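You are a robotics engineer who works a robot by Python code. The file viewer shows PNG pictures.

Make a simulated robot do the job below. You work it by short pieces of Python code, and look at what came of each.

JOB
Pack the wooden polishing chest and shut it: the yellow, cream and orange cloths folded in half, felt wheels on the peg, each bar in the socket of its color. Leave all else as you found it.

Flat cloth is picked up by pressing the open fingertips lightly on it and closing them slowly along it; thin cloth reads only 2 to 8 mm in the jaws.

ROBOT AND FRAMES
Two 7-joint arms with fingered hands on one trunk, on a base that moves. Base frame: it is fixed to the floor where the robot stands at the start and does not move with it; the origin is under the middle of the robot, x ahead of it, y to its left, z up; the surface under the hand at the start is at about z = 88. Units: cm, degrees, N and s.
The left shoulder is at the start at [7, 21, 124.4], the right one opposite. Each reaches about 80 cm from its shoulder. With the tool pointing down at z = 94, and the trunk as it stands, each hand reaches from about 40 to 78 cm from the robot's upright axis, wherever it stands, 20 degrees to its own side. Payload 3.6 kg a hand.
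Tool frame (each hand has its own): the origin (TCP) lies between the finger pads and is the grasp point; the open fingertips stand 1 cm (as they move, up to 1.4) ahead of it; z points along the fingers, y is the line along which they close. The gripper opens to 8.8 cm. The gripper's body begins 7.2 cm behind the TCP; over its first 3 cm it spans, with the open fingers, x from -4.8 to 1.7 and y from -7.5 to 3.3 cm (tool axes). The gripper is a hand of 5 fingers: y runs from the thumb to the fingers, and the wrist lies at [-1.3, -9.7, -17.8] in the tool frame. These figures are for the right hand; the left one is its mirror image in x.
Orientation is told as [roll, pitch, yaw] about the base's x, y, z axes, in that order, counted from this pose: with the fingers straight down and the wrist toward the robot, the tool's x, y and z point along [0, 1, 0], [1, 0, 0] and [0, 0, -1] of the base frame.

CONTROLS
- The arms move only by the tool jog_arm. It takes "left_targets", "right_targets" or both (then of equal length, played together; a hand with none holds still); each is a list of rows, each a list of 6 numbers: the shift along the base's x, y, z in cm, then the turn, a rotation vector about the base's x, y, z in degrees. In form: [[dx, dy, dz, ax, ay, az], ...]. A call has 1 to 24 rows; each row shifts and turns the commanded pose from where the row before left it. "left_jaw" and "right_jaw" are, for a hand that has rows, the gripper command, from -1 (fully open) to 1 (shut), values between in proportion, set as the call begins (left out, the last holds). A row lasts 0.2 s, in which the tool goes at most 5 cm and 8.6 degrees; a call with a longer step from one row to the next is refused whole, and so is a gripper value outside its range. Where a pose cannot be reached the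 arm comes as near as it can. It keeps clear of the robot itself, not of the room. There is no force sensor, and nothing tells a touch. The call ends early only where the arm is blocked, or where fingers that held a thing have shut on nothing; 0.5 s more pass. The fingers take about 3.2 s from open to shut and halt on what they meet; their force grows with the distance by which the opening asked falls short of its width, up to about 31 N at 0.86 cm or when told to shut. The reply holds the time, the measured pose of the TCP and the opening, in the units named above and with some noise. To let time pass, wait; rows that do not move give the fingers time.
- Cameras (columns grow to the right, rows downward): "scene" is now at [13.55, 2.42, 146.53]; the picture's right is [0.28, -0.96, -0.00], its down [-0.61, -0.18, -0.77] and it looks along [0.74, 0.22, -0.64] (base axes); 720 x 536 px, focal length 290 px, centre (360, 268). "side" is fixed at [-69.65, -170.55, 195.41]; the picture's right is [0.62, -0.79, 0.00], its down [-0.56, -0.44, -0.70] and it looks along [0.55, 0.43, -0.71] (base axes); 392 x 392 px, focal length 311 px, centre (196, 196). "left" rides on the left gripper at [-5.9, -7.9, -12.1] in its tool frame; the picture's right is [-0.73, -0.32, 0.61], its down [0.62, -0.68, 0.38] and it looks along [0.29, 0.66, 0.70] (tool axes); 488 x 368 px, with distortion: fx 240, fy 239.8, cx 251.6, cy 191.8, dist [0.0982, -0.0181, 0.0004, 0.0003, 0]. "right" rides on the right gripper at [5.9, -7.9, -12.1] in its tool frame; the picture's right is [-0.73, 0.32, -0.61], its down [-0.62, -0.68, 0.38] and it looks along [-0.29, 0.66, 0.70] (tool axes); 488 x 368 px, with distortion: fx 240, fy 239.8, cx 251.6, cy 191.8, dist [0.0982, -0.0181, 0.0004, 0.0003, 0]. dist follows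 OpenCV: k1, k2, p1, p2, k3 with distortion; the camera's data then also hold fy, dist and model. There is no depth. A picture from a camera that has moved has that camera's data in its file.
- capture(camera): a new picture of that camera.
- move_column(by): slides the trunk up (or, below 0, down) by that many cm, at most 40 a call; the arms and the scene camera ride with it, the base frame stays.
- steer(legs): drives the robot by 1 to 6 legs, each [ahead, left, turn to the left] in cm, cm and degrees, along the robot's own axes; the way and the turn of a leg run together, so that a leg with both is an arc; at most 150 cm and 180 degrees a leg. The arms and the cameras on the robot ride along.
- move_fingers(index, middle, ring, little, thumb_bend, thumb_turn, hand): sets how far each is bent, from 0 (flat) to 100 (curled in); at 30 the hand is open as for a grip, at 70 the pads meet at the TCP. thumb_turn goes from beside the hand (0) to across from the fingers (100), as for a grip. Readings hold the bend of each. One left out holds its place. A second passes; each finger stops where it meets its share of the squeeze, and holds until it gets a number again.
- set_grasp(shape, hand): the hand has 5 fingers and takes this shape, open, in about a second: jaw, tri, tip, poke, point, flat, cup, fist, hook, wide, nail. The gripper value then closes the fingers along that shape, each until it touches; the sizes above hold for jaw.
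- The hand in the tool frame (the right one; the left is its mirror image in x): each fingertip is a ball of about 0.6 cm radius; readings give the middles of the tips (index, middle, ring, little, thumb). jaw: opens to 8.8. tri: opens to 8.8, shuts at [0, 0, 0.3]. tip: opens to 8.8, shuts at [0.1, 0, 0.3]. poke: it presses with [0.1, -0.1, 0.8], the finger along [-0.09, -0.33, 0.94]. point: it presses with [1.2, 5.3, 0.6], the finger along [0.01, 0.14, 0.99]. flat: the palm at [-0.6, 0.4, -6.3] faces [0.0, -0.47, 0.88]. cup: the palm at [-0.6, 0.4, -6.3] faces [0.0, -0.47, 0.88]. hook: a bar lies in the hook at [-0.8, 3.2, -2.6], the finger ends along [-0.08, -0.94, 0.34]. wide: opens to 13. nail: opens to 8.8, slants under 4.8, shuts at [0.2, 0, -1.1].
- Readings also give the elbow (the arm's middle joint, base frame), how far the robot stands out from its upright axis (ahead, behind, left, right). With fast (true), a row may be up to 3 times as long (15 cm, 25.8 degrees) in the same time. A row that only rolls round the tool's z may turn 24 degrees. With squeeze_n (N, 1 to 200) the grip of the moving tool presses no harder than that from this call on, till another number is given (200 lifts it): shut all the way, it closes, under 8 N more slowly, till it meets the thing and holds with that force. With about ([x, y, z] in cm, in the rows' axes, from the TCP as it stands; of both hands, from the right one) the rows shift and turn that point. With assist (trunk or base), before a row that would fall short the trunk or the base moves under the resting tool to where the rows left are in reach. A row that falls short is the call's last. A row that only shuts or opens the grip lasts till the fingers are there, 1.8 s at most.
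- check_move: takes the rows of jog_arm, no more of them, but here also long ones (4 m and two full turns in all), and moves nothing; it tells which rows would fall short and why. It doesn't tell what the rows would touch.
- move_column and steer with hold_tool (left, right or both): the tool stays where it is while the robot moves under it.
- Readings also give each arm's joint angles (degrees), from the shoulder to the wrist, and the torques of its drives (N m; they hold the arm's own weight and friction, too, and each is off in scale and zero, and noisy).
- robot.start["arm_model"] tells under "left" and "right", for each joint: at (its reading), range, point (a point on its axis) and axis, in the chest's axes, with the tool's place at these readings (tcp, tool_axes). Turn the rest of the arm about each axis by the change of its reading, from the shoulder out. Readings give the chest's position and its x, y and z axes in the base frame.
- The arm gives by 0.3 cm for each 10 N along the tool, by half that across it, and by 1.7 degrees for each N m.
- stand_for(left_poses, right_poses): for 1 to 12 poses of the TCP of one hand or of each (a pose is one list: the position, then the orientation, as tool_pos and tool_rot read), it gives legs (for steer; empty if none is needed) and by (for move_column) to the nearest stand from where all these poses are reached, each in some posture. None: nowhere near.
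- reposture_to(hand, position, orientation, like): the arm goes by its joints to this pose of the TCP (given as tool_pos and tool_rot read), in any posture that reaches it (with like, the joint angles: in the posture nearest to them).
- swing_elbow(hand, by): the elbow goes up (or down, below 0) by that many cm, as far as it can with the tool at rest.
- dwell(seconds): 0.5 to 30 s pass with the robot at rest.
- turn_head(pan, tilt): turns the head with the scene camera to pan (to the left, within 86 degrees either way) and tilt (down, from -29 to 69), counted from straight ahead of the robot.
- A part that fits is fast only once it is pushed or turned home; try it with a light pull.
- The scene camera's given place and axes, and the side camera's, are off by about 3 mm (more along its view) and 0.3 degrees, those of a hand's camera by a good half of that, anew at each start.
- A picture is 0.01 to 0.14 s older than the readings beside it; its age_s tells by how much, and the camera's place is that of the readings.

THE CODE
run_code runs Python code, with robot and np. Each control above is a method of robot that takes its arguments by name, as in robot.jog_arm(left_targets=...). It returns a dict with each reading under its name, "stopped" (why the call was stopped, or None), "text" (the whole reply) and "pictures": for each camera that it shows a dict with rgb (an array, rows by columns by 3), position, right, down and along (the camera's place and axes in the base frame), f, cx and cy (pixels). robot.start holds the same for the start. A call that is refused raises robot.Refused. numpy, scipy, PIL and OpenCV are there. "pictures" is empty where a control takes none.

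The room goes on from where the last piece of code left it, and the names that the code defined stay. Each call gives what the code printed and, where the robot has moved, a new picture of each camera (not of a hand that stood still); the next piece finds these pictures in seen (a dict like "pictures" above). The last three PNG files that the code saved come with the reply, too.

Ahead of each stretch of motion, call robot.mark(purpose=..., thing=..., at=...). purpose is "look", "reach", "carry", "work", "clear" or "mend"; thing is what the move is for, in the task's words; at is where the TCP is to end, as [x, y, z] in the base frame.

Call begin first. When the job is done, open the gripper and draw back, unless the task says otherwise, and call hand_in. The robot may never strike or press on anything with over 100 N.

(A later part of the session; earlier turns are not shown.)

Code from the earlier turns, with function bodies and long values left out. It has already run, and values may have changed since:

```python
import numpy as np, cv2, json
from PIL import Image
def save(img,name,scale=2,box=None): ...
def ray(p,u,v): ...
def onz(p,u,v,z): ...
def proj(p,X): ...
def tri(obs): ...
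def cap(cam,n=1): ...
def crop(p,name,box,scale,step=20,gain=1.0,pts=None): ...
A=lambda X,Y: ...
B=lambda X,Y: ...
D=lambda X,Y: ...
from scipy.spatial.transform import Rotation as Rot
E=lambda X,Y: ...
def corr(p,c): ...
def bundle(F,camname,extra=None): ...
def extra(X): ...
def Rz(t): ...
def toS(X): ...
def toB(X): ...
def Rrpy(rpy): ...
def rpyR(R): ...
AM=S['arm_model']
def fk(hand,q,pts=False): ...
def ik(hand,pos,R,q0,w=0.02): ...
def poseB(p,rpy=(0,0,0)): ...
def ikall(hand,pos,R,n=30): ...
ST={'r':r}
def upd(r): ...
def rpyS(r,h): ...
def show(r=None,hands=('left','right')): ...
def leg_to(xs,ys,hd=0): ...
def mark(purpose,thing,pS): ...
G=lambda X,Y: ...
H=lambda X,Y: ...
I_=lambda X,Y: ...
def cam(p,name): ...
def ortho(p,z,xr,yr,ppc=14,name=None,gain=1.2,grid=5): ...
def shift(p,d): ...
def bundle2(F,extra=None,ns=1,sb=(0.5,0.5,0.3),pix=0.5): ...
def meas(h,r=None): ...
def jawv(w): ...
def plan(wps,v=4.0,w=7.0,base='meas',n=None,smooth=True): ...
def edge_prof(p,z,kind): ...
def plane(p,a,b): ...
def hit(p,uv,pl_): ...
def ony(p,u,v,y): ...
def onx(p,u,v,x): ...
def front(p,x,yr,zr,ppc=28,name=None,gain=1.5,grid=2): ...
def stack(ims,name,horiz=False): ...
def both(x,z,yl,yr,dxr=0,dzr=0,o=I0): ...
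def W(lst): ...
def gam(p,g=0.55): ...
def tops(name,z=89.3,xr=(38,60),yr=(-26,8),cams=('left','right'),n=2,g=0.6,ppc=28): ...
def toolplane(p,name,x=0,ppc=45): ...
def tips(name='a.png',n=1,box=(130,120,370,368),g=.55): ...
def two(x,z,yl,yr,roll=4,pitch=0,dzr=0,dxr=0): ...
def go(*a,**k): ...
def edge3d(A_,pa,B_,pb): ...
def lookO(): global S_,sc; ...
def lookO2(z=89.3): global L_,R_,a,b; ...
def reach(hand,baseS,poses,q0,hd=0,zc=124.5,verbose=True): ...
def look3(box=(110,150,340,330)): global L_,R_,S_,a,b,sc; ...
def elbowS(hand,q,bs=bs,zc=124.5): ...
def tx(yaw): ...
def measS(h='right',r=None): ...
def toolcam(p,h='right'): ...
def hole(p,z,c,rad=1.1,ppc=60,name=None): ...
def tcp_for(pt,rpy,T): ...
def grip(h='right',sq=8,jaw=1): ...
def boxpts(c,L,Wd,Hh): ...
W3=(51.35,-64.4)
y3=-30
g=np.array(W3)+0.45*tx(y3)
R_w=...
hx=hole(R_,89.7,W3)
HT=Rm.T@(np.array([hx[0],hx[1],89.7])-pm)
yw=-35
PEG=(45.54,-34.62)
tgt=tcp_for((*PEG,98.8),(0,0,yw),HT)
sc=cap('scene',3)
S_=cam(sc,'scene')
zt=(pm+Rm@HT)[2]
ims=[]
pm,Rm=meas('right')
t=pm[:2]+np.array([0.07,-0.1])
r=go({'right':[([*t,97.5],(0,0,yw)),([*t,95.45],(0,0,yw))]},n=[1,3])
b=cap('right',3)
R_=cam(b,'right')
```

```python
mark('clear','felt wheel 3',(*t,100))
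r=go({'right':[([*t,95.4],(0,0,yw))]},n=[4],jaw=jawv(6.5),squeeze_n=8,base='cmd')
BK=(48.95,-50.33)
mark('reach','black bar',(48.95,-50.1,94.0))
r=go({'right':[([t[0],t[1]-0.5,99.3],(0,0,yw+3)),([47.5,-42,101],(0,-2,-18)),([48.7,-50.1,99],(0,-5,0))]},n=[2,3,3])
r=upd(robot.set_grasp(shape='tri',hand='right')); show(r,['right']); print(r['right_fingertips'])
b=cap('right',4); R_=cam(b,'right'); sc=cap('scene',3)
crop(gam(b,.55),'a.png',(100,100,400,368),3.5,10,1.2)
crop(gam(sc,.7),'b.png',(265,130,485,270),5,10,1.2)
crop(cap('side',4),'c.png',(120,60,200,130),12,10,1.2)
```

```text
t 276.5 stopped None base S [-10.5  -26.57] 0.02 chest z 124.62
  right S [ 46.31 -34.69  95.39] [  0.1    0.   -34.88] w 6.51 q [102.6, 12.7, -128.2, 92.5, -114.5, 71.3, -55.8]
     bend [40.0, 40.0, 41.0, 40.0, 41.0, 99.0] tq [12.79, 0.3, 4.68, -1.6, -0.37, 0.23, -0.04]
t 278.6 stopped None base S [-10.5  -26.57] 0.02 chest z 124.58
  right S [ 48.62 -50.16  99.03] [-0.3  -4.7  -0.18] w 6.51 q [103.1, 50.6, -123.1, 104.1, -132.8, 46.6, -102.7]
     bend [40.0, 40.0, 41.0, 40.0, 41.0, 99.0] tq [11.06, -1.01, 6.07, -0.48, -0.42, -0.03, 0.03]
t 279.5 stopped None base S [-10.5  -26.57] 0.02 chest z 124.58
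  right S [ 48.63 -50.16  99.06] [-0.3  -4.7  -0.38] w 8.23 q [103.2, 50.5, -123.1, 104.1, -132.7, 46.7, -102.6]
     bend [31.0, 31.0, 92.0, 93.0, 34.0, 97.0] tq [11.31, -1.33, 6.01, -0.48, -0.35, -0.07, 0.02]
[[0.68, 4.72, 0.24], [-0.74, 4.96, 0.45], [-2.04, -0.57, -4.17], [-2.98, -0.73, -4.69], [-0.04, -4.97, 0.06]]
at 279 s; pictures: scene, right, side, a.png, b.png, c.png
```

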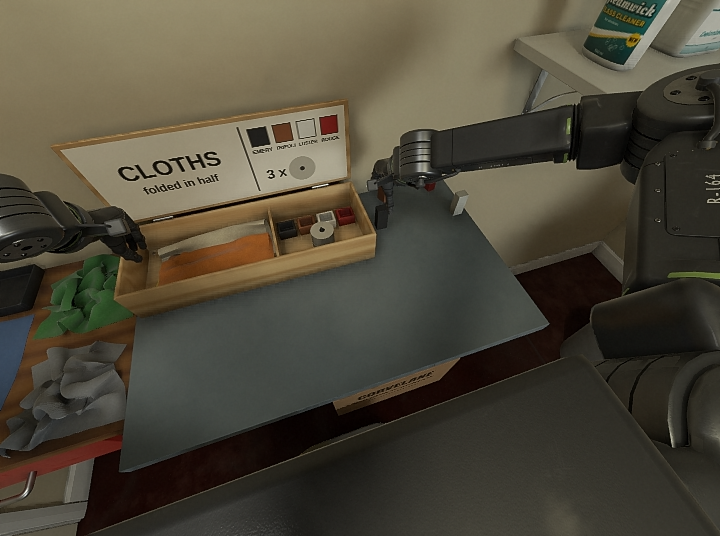

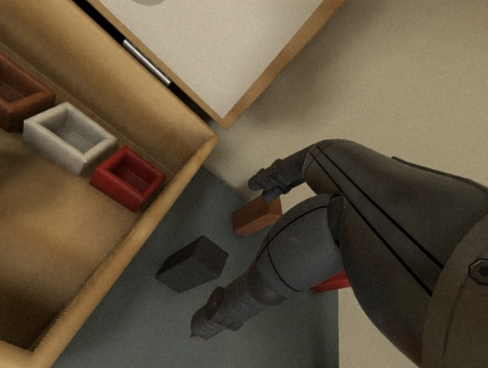

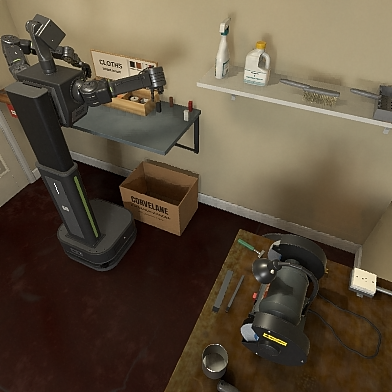

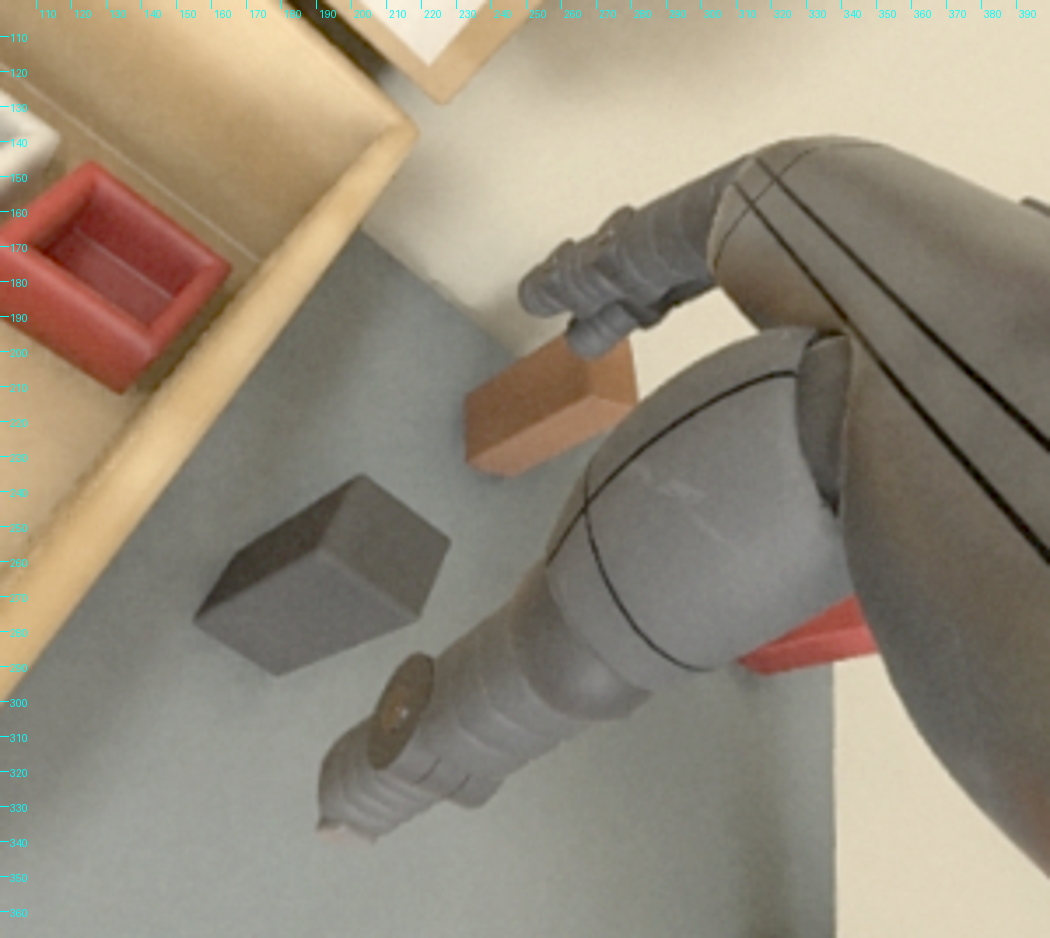

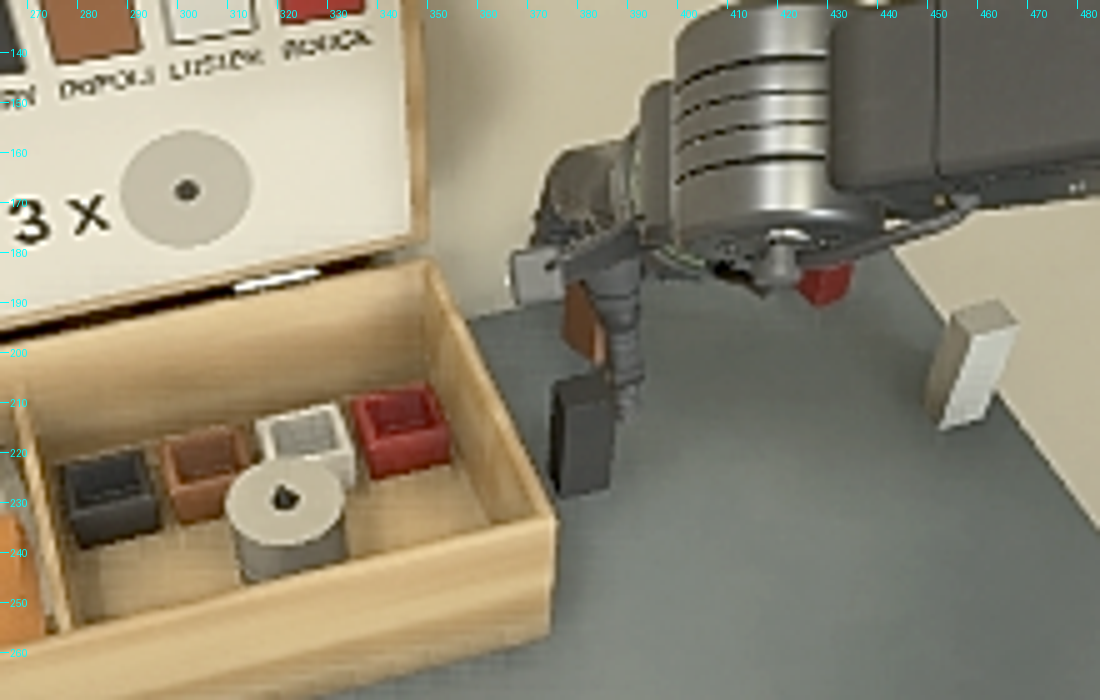

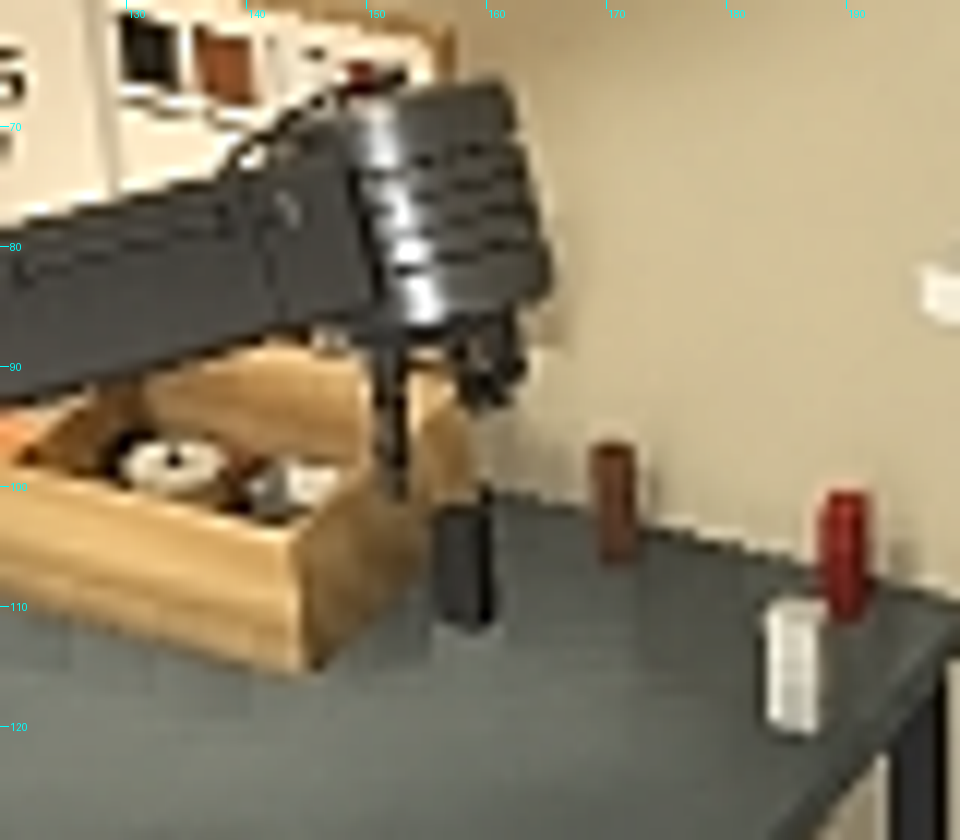

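```python
import inspect
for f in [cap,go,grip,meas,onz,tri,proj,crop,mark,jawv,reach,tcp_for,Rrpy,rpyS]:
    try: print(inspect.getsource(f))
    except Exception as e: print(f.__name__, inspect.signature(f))
p=cap('right',3)
print(type(p), p.keys() if isinstance(p,dict) else '')
print(meas('right'))
crop(p,'r1.png',(0,0,488,368),2)
```

```text
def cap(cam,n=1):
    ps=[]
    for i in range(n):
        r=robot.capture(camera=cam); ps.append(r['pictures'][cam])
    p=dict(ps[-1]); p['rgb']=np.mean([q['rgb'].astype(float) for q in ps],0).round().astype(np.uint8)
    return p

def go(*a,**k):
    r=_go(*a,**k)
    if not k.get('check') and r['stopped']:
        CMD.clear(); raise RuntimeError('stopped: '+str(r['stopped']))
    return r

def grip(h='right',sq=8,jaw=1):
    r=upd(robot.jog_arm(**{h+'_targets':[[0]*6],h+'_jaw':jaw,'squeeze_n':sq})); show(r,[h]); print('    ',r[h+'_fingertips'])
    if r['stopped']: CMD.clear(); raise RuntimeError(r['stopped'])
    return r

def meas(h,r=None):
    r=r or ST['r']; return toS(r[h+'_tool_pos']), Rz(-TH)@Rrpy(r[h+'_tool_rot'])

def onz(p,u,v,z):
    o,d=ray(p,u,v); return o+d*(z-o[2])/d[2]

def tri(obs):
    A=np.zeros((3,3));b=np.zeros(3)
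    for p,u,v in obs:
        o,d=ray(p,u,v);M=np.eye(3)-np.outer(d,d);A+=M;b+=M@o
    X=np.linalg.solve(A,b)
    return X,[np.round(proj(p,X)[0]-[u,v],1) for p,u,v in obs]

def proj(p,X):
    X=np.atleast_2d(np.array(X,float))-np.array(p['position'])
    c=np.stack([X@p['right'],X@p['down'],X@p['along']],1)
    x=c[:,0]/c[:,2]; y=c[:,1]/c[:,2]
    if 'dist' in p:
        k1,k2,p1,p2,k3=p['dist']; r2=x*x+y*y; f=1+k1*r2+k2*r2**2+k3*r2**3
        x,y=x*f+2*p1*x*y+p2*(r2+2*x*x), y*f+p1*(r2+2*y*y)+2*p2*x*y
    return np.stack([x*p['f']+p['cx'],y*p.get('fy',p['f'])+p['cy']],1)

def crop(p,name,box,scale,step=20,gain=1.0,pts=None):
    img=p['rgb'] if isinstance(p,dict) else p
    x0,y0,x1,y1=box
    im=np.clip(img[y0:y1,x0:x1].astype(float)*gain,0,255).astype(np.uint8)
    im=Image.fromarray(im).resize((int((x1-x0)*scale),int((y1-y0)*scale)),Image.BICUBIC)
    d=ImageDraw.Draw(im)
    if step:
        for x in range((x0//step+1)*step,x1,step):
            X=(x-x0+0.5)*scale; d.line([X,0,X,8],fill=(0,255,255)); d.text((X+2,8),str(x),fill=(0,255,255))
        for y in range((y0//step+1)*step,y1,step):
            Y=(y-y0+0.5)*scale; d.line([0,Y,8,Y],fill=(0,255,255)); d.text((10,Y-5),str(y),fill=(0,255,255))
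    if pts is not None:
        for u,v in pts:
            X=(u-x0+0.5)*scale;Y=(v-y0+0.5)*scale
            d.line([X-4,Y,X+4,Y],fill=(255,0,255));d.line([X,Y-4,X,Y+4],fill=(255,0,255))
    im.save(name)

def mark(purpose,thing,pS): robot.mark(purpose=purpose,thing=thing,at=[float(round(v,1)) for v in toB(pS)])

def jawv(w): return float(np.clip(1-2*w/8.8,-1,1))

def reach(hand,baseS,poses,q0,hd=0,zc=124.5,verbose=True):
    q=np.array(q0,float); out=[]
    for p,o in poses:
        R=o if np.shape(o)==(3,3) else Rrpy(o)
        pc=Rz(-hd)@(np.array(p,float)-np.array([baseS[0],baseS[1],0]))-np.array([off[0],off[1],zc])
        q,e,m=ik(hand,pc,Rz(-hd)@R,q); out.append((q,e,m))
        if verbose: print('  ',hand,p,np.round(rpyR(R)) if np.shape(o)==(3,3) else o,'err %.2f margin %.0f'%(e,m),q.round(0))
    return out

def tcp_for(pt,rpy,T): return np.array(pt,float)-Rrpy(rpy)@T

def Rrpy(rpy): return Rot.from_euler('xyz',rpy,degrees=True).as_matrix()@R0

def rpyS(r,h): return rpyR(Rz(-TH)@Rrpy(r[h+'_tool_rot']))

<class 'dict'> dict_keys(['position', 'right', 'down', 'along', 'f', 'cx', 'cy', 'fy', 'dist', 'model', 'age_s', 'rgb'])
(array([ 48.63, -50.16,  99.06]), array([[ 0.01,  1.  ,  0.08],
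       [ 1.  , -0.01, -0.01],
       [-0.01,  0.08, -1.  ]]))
at 279 s; pictures: r1.png
```

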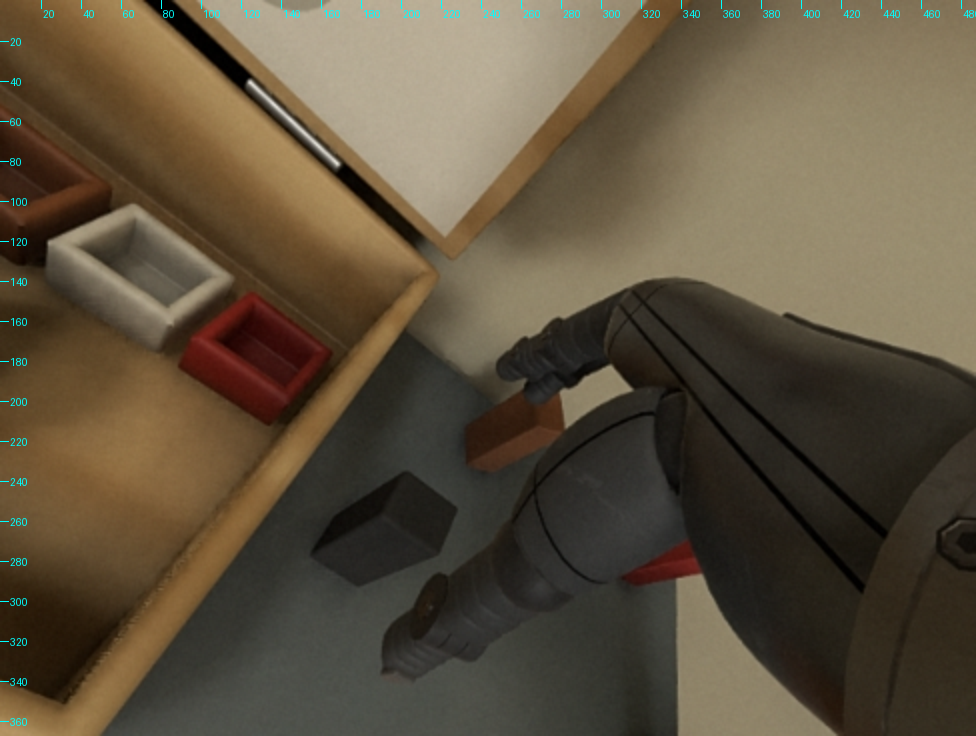

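```python
pb=cam(cap('right',5),'right')
crop(pb,'r1.png',(140,215,250,305),9,step=10,gain=2.6)
```

```text
at 279 s; pictures: r1.png
```

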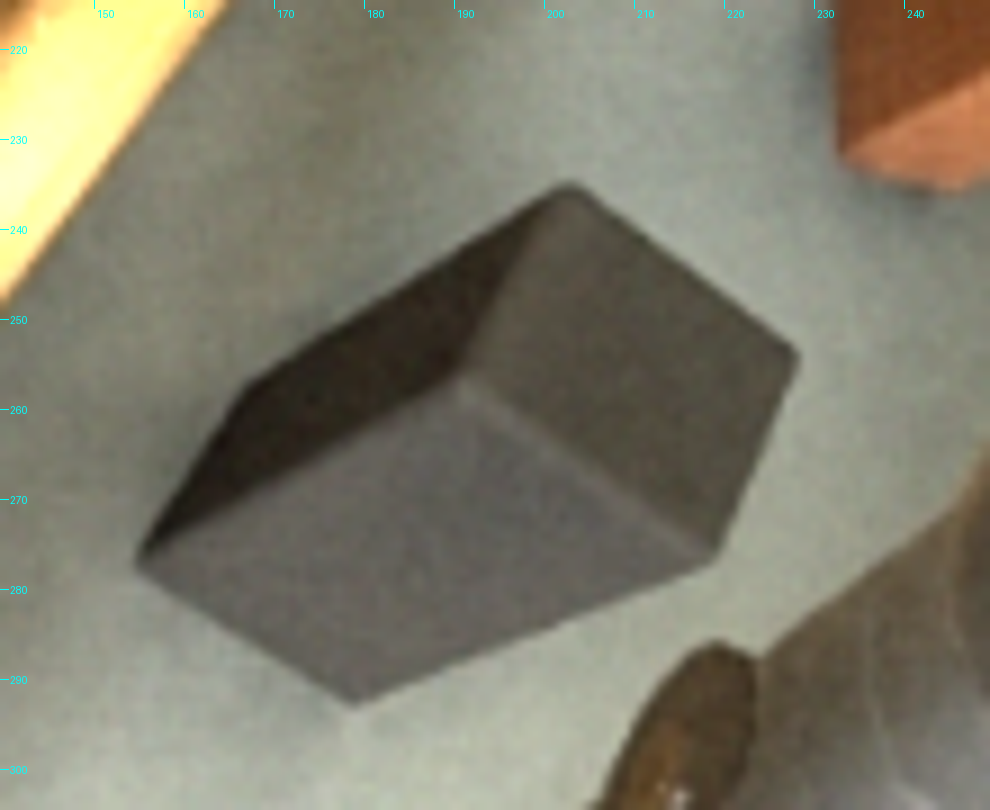

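```python
from scipy.optimize import least_squares
def boxpts(c,yaw,sx=2.05,sy=2.65,h=6.45,z0=88.0):
    # order: top FL(front-left), FR, BR, BL, bottom FL, FR, BR, BL ; front = -x (thin dir), left=+y
    P=np.array([[-sx/2,sy/2],[-sx/2,-sy/2],[sx/2,-sy/2],[sx/2,sy/2]])
    R=Rz(yaw)[:2,:2]; P=P@R.T+np.array(c[:2])
    return np.vstack([np.c_[P,np.full(4,z0+h)],np.c_[P,np.full(4,z0)]])
def projS(p,PS): return proj(p,np.array([toB(x) for x in np.atleast_2d(PS)]))
obs={0:(190.5,256.3),1:(219,276.6),2:(228.5,253.7),3:(202.5,234.3),4:(154.2,277),5:(178.8,293.2),7:(167,256.8)}
def res(x):
    P=boxpts(x[:2],x[2],x[3],x[4],x[5]); uv=projS(pb,P)
    return np.concatenate([uv[k]-obs[k] for k in obs])
s=least_squares(res,[49,-50.3,0,2.05,2.65,6.45]); print(s.x,s.fun)
print(ST['r']['right_fingertips'])
```

```text
[ 48.98 -50.42  -1.33   2.05   2.71   6.53] [-0.26 -0.01 -0.12  0.02  0.1   0.    0.22 -0.12 -0.15  0.06  0.2  -0.29  0.07  0.35]
[[0.68, 4.72, 0.24], [-0.74, 4.96, 0.45], [-2.04, -0.57, -4.17], [-2.98, -0.73, -4.69], [-0.04, -4.97, 0.06]]
at 279 s; pictures: none, as the robot has not moved
```

```python
mark('reach','black bar',(48.98,-50.27,93.95))
r=go({'right':[((48.98,-50.27,93.95),(0,-5,-1.3))]},jaw=jawv(4.6),n=[5],base='meas',squeeze_n=10)
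print(r['right_fingertips'])
p=cam(cap('right',3),'right')
tips=lambda h='right',r=None: np.array([meas(h,r)[0]+meas(h,r)[1]@np.array(t) for t in (r or ST['r'])[h+'_fingertips']])
print(tips())
crop(p,'r1.png',(120,140,340,330),4.5,gain=2.2,pts=projS(p,np.vstack([boxpts((48.98,-50.42),-1.3,2.05,2.7,6.5),tips()[[0,1,4]]])))
```

```text
t 281.5 stopped None base S [-10.5  -26.57] 0.02 chest z 124.58
  right S [ 48.95 -50.19  93.88] [-0.1  -5.   -0.88] w 4.6 q [95.0, 48.5, -122.4, 99.8, -141.2, 43.9, -96.6]
     bend [49.0, 50.0, 95.0, 96.0, 49.0, 100.0] tq [11.97, -0.6, 6.02, -0.24, -0.3, 0.02, 0.03]
[[0.78, 2.95, 0.37], [-0.69, 2.91, 0.28], [-2.09, -0.63, -4.61], [-3.12, -0.76, -5.19], [0.07, -2.98, 0.3]]
[[ 51.94 -49.45  93.77]
 [ 51.87 -50.92  93.86]
 [ 47.89 -52.25  98.42]
 [ 47.7  -53.28  98.99]
 [ 46.01 -50.07  93.32]]
at 282 s; pictures: scene, right, side, r1.png
```

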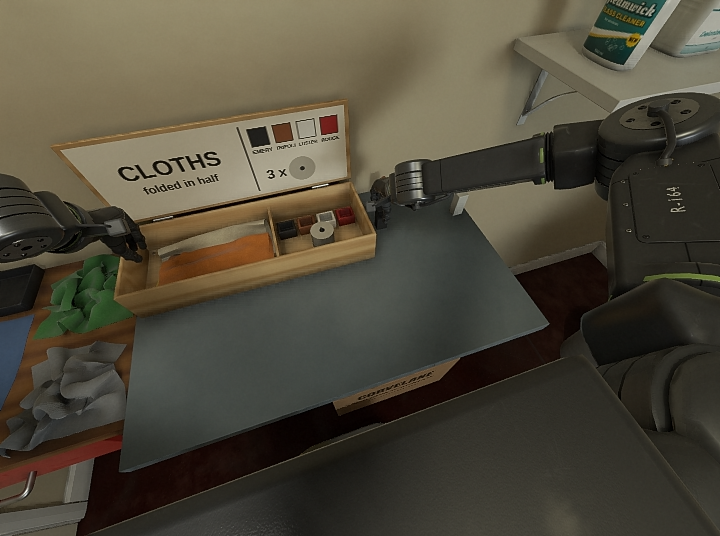

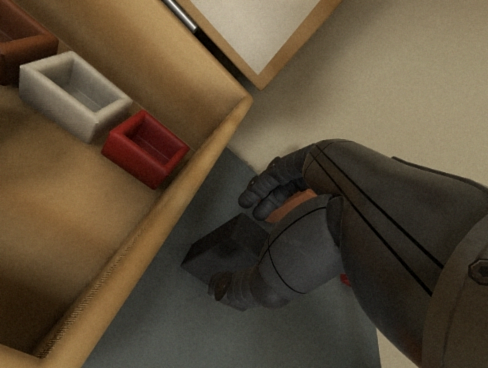

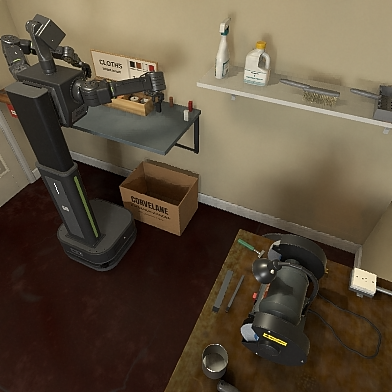

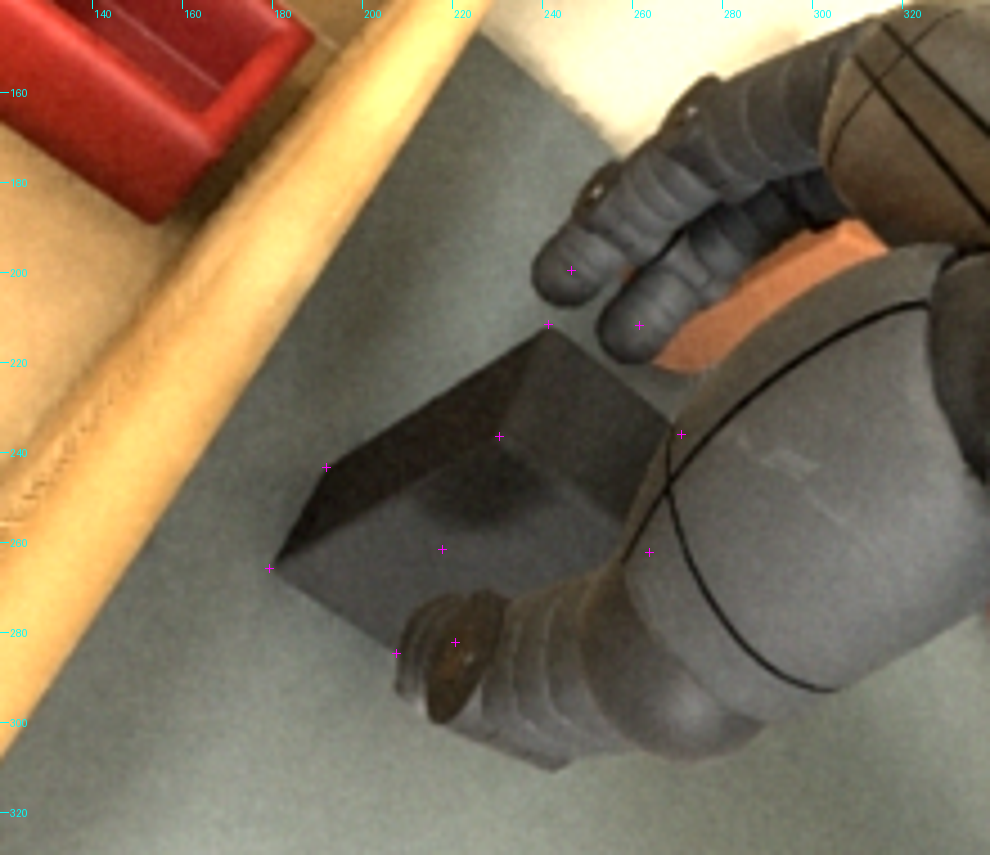

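```python
r=grip('right',sq=10)
p=cam(cap('right',3),'right')
print(tips())
crop(p,'r1.png',(160,180,300,310),7,gain=2.4,pts=projS(p,np.vstack([boxpts((48.98,-50.42),-1.3,2.05,2.7,6.5),tips()[[0,1,4]]])))
```

```text
t 283.5 stopped None base S [-10.5  -26.57] 0.02 chest z 124.58
  right S [ 48.97 -50.12  93.89] [-0.1  -5.   -0.88] w 1.83 q [95.0, 48.4, -122.4, 99.8, -141.1, 44.0, -96.6]
     bend [63.0, 63.0, 98.0, 99.0, 61.0, 100.0] tq [11.92, 0.32, 6.05, -0.2, -0.38, -0.05, 0.03]
     [[0.81, 1.39, 0.34], [-0.8, 1.37, 0.27], [-2.13, -0.6, -5.02], [-2.99, -0.72, -5.63], [0.0, -1.6, 0.2]]
[[ 50.4  -49.33  93.67]
 [ 50.35 -50.94  93.74]
 [ 47.9  -52.23  98.84]
 [ 47.72 -53.08  99.44]
 [ 47.39 -50.1   93.55]]
at 284 s; pictures: scene, right, side, r1.png
```

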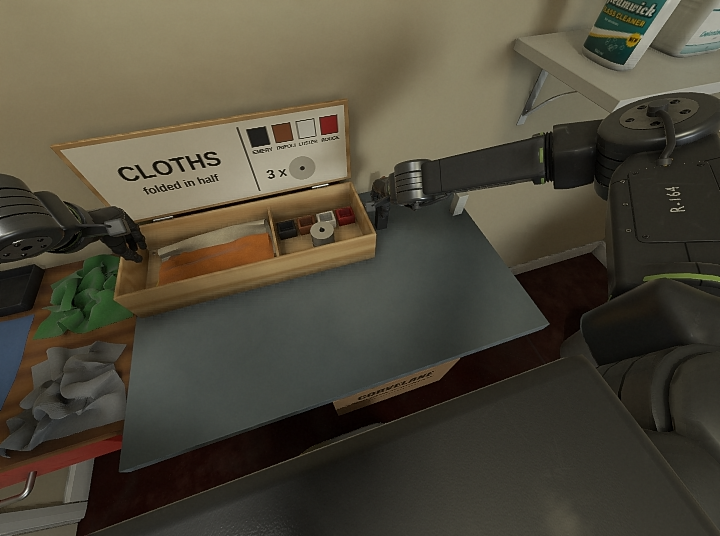

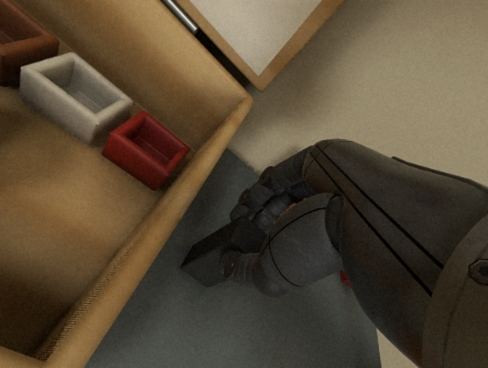

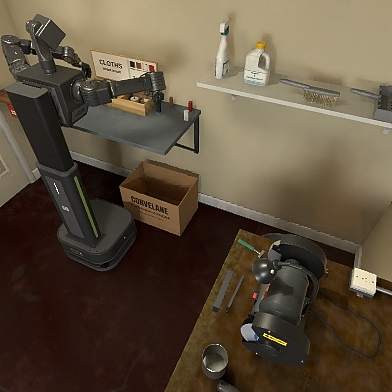

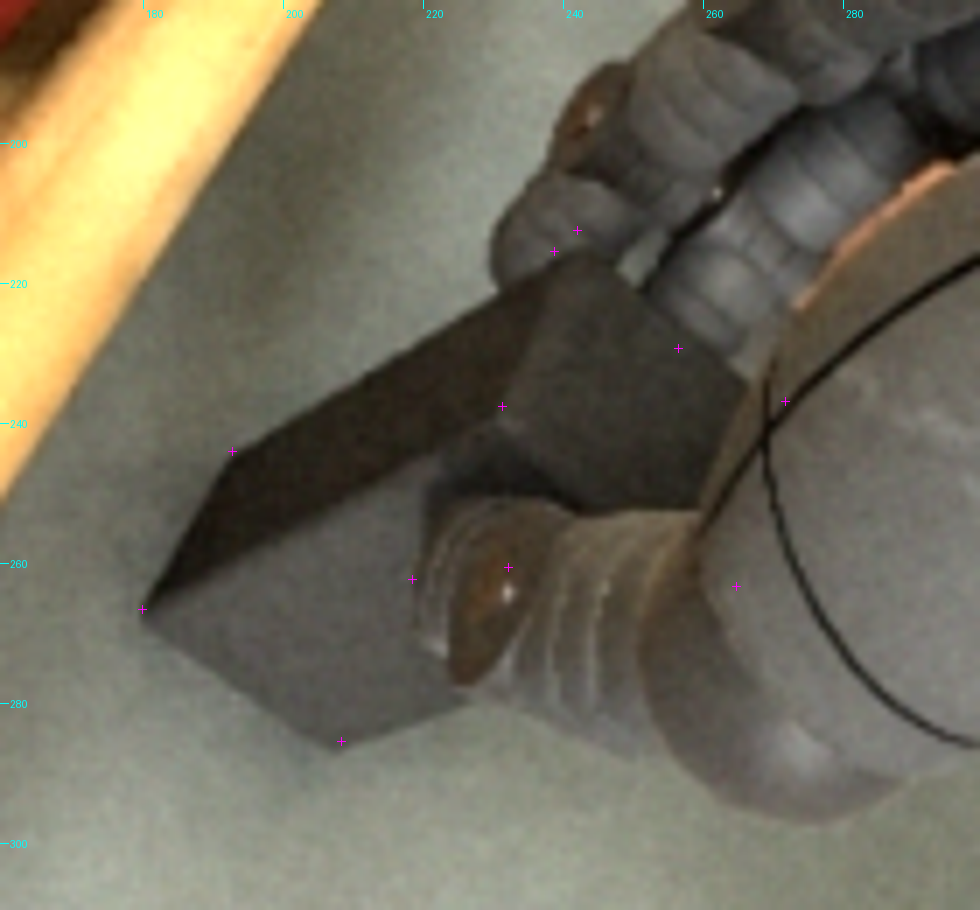

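```python
wp={'right':[((49.1,-50.1,98.5),(0,-5,-0.9)),((50.6,-49.0,103.4),(0,-5,0)),((52.8,-40,103.8),(0,-5,0.4)),((53.2,-28.2,102.0),(0,-5,0.4)),((53.2,-26.95,98.4),(0,-5,0.4))]}
go(wp,n=[3,2,3,4,3],check=True)
mark('carry','black bar',(53.2,-26.95,94.8))
r=go(wp,n=[3,2,3,4,3])
p=cam(cap('right',5),'right'); pk=p
def sockpts(c,z=91.3,sx=2.5,sy=3.15): return boxpts(c,0,sx,sy,z-88.9,88.9)
crop(p,'r1.png',(130,170,300,320),6,gain=2.4,step=10,pts=projS(p,sockpts((53.2,-27.2))[:4]))
```

```text
rows 15 every row is in reach
right fingertips at the last pose, as now bent (base frame): [[59.1, -13.1, 98.2], [59.5, -14.6, 98.2], [57.4, -16.5, 103.3], [57.4, -17.4, 103.8], [56.4, -14.5, 98.1]]
t 287.9 stopped None base S [-10.5  -26.57] 0.02 chest z 124.51
  right S [ 53.21 -26.98  98.42] [ 0.1  -5.1   0.12] w 1.87 q [96.2, 11.6, -116.5, 79.6, -125.8, 55.6, -91.8]
     bend [63.0, 63.0, 100.0, 100.0, 61.0, 100.0] tq [14.89, 1.29, 5.63, -1.08, -0.47, -0.04, 0.01]
at 288 s; pictures: scene, right, side, r1.png
```

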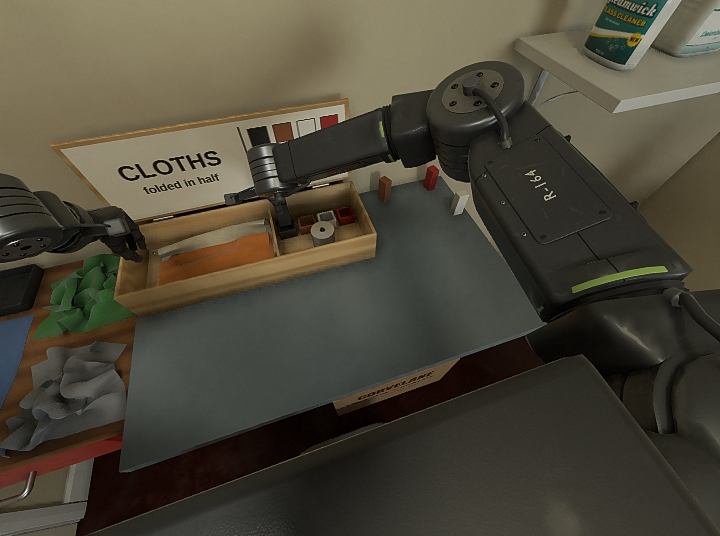

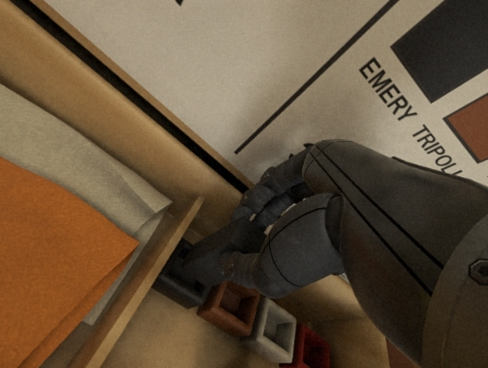

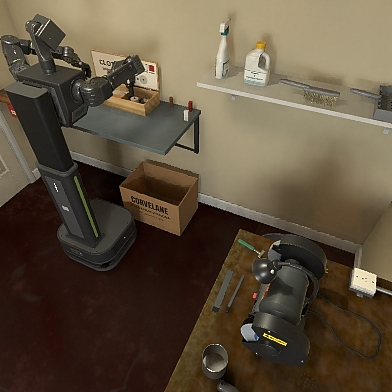

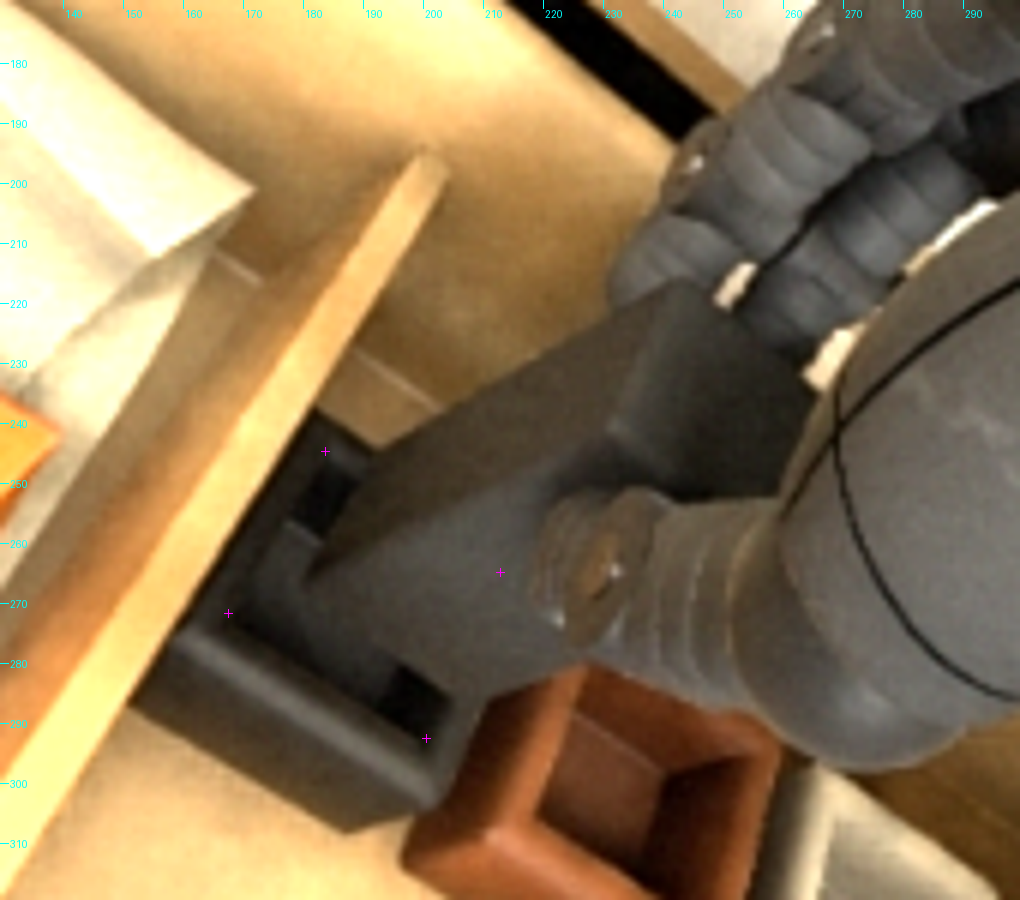

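```python
pk=cam(cap('right',10),'right')
def heldfit(p,obs,c0,ztop0,yaw0=0,dims=(2.05,2.7,6.5),w=0.15):
    def pts(x):
        P=boxpts((0,0),0,dims[0],dims[1],dims[2],-dims[2])
        R=Rot.from_euler('xyz',x[3:6],degrees=True).as_matrix()
        return P@R.T+x[:3]
    def res(x):
        uv=projS(p,pts(x)); return np.concatenate([uv[k]-np.array(obs[k]) for k in obs]+[[ (x[2]-ztop0)*5, x[3]*w,x[4]*w,(x[5]-yaw0)*w]])
    s=least_squares(res,[c0[0],c0[1],ztop0,0,0,yaw0]); P=pts(s.x)
    print('top',s.x[:3],'rpy',s.x[3:],'foot',P[4:].mean(0),'res',s.fun.round(1)); return s.x,P
x,P=heldfit(pk,{3:(241.5,215),0:(231.3,240.3),4:(180,266.5),7:(192.5,244.3),5:(208,287)},(53.2,-27.2),94.5+98.42-93.89)
crop(pk,'r1.png',(145,205,270,315),8,gain=3.2,step=10,pts=projS(pk,np.vstack([P,sockpts((53.2,-27.2))[:4],sockpts((53.2,-32.17))[:4]])))
```

```text
top [ 53.06 -27.36  99.  ] rpy [ 0.56 -1.09 -0.7 ] foot [ 53.18 -27.3   92.5 ] res [ 0.6 -0.2 -0.4  0.  -0.3  0.6  0.3  0.3 -0.1 -0.7 -0.2  0.1 -0.2 -0.1]
at 288 s; pictures: r1.png
```

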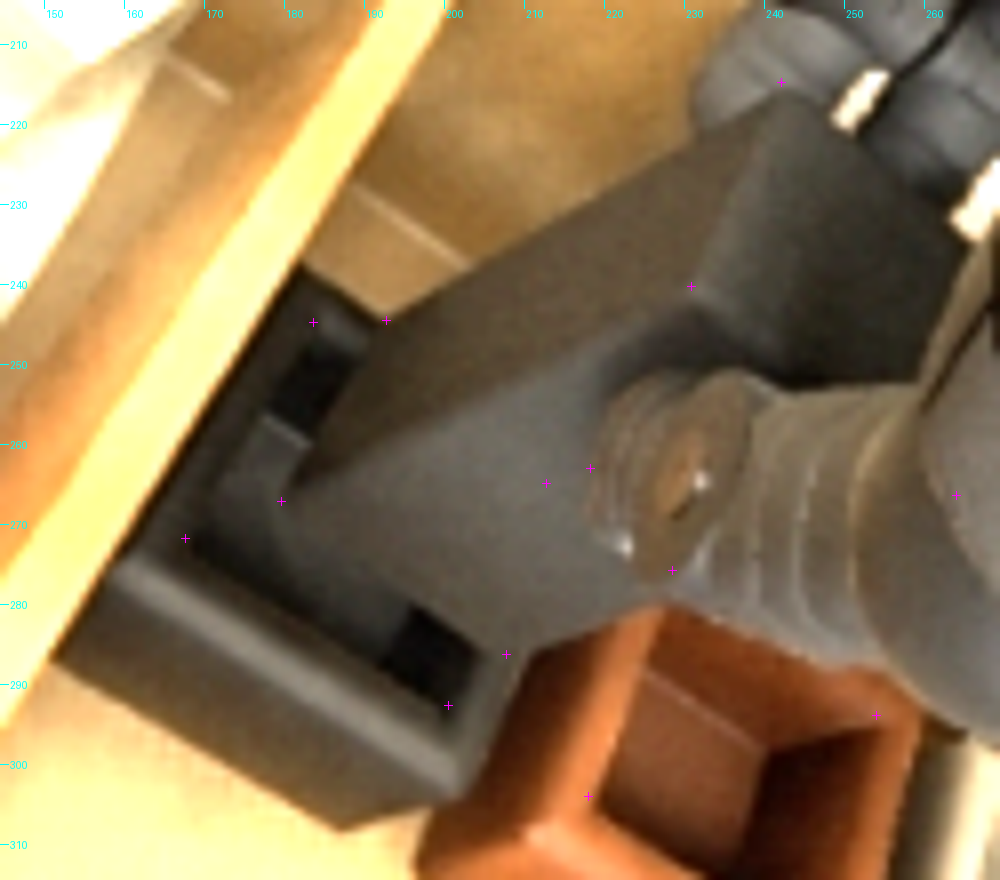

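```python
r=go({'right':[((53.2,-26.95,96.6),(0,-5,0.4)),((53.2,-26.95,94.85),(0,-5,0.4))]},n=[3,3],base='cmd')
p=cam(cap('right',6),'right')
P2=P+ (meas('right')[0]-np.array([53.21,-26.98,98.42]))
crop(p,'r1.png',(145,185,290,315),7,gain=3.0,step=10,pts=projS(p,np.vstack([P2,sockpts((53.2,-27.2))[:4]])))
```

```text
t 289.4 stopped None base S [-10.5  -26.57] 0.02 chest z 124.51
  right S [ 53.19 -26.89  95.03] [ 0.1  -5.2   0.12] w 1.83 q [92.3, 10.3, -117.8, 77.0, -129.4, 53.7, -89.6]
     bend [63.0, 64.0, 100.0, 100.0, 61.0, 100.0] tq [12.3, 1.55, 3.91, -0.69, -0.2, 0.15, -0.01]
at 289 s; pictures: scene, right, side, r1.png
```

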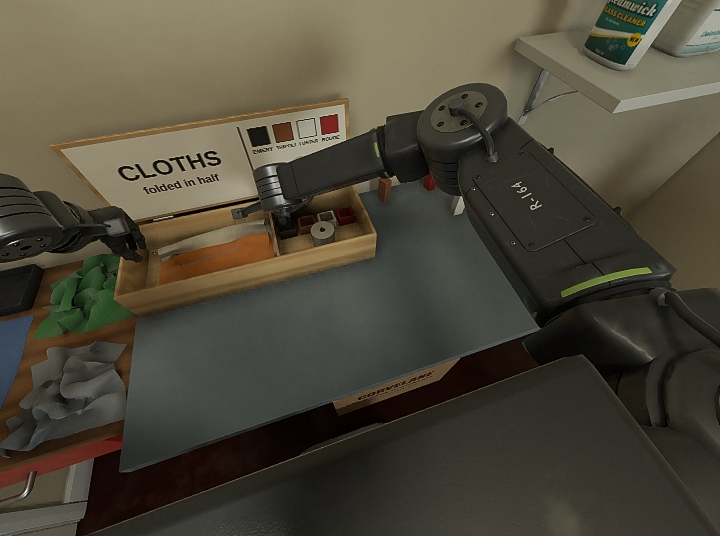

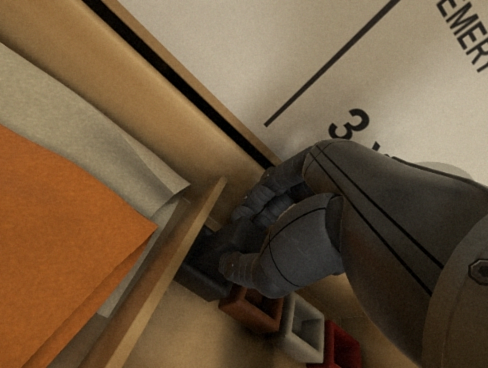

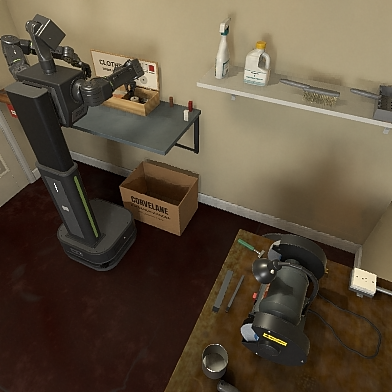

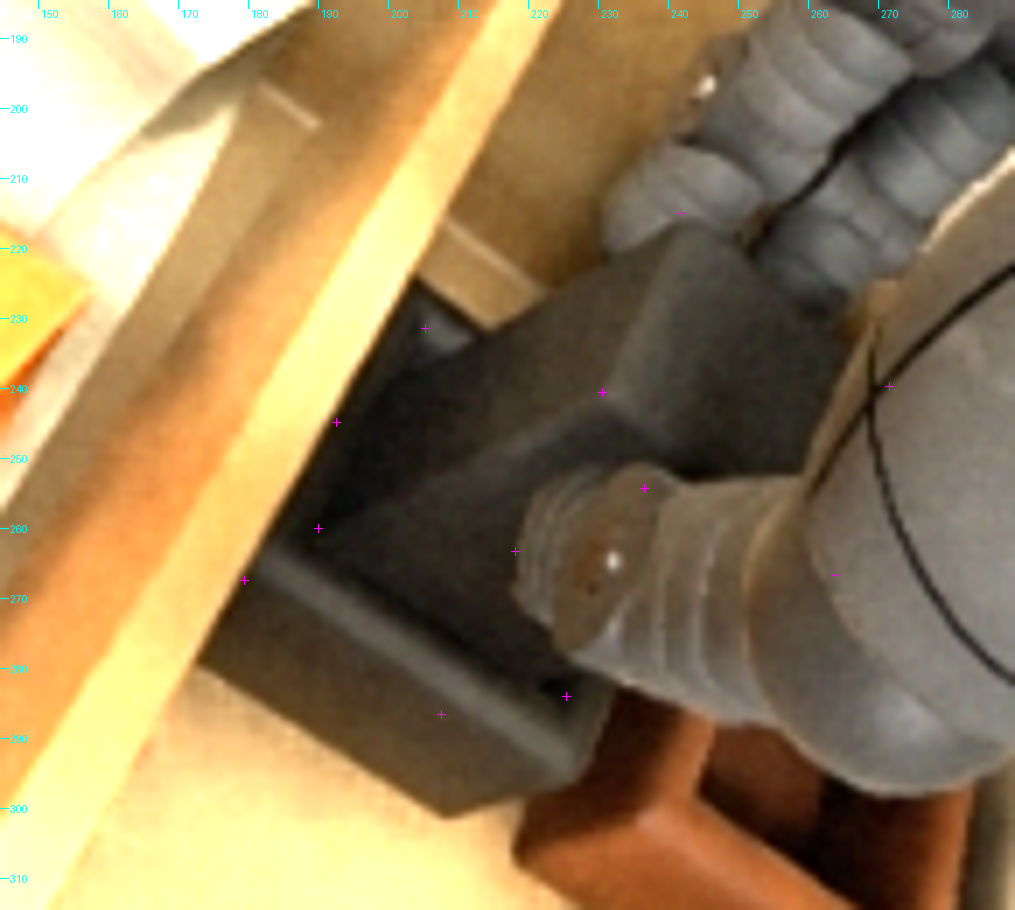

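```python
ps=cam(cap('scene',4),'scene')
pos,Rm=meas('right')
camS=pos+Rm@np.array([5.9,-7.9,-12.1]); wr=pos+Rm@np.array([-1.3,-9.7,-17.8])
crop(ps,'s1.png',(200,140,340,250),7,gain=1.8,pts=projS(ps,[camS,wr,pos]))
pd=cam(cap('side',4),'side')
crop(pd,'s2.png',(90,40,210,130),8,gain=1.5,pts=projS(pd,[camS,wr,pos]))
print(camS,wr)
for j in AM['right']['joints'] if isinstance(AM['right'],dict) and 'joints' in AM['right'] else []: print(j['range'])
```

```text
[ 44.22 -21.03 106.37] [ 41.92 -28.25 111.88]
at 289 s; pictures: s1.png, s2.png
```

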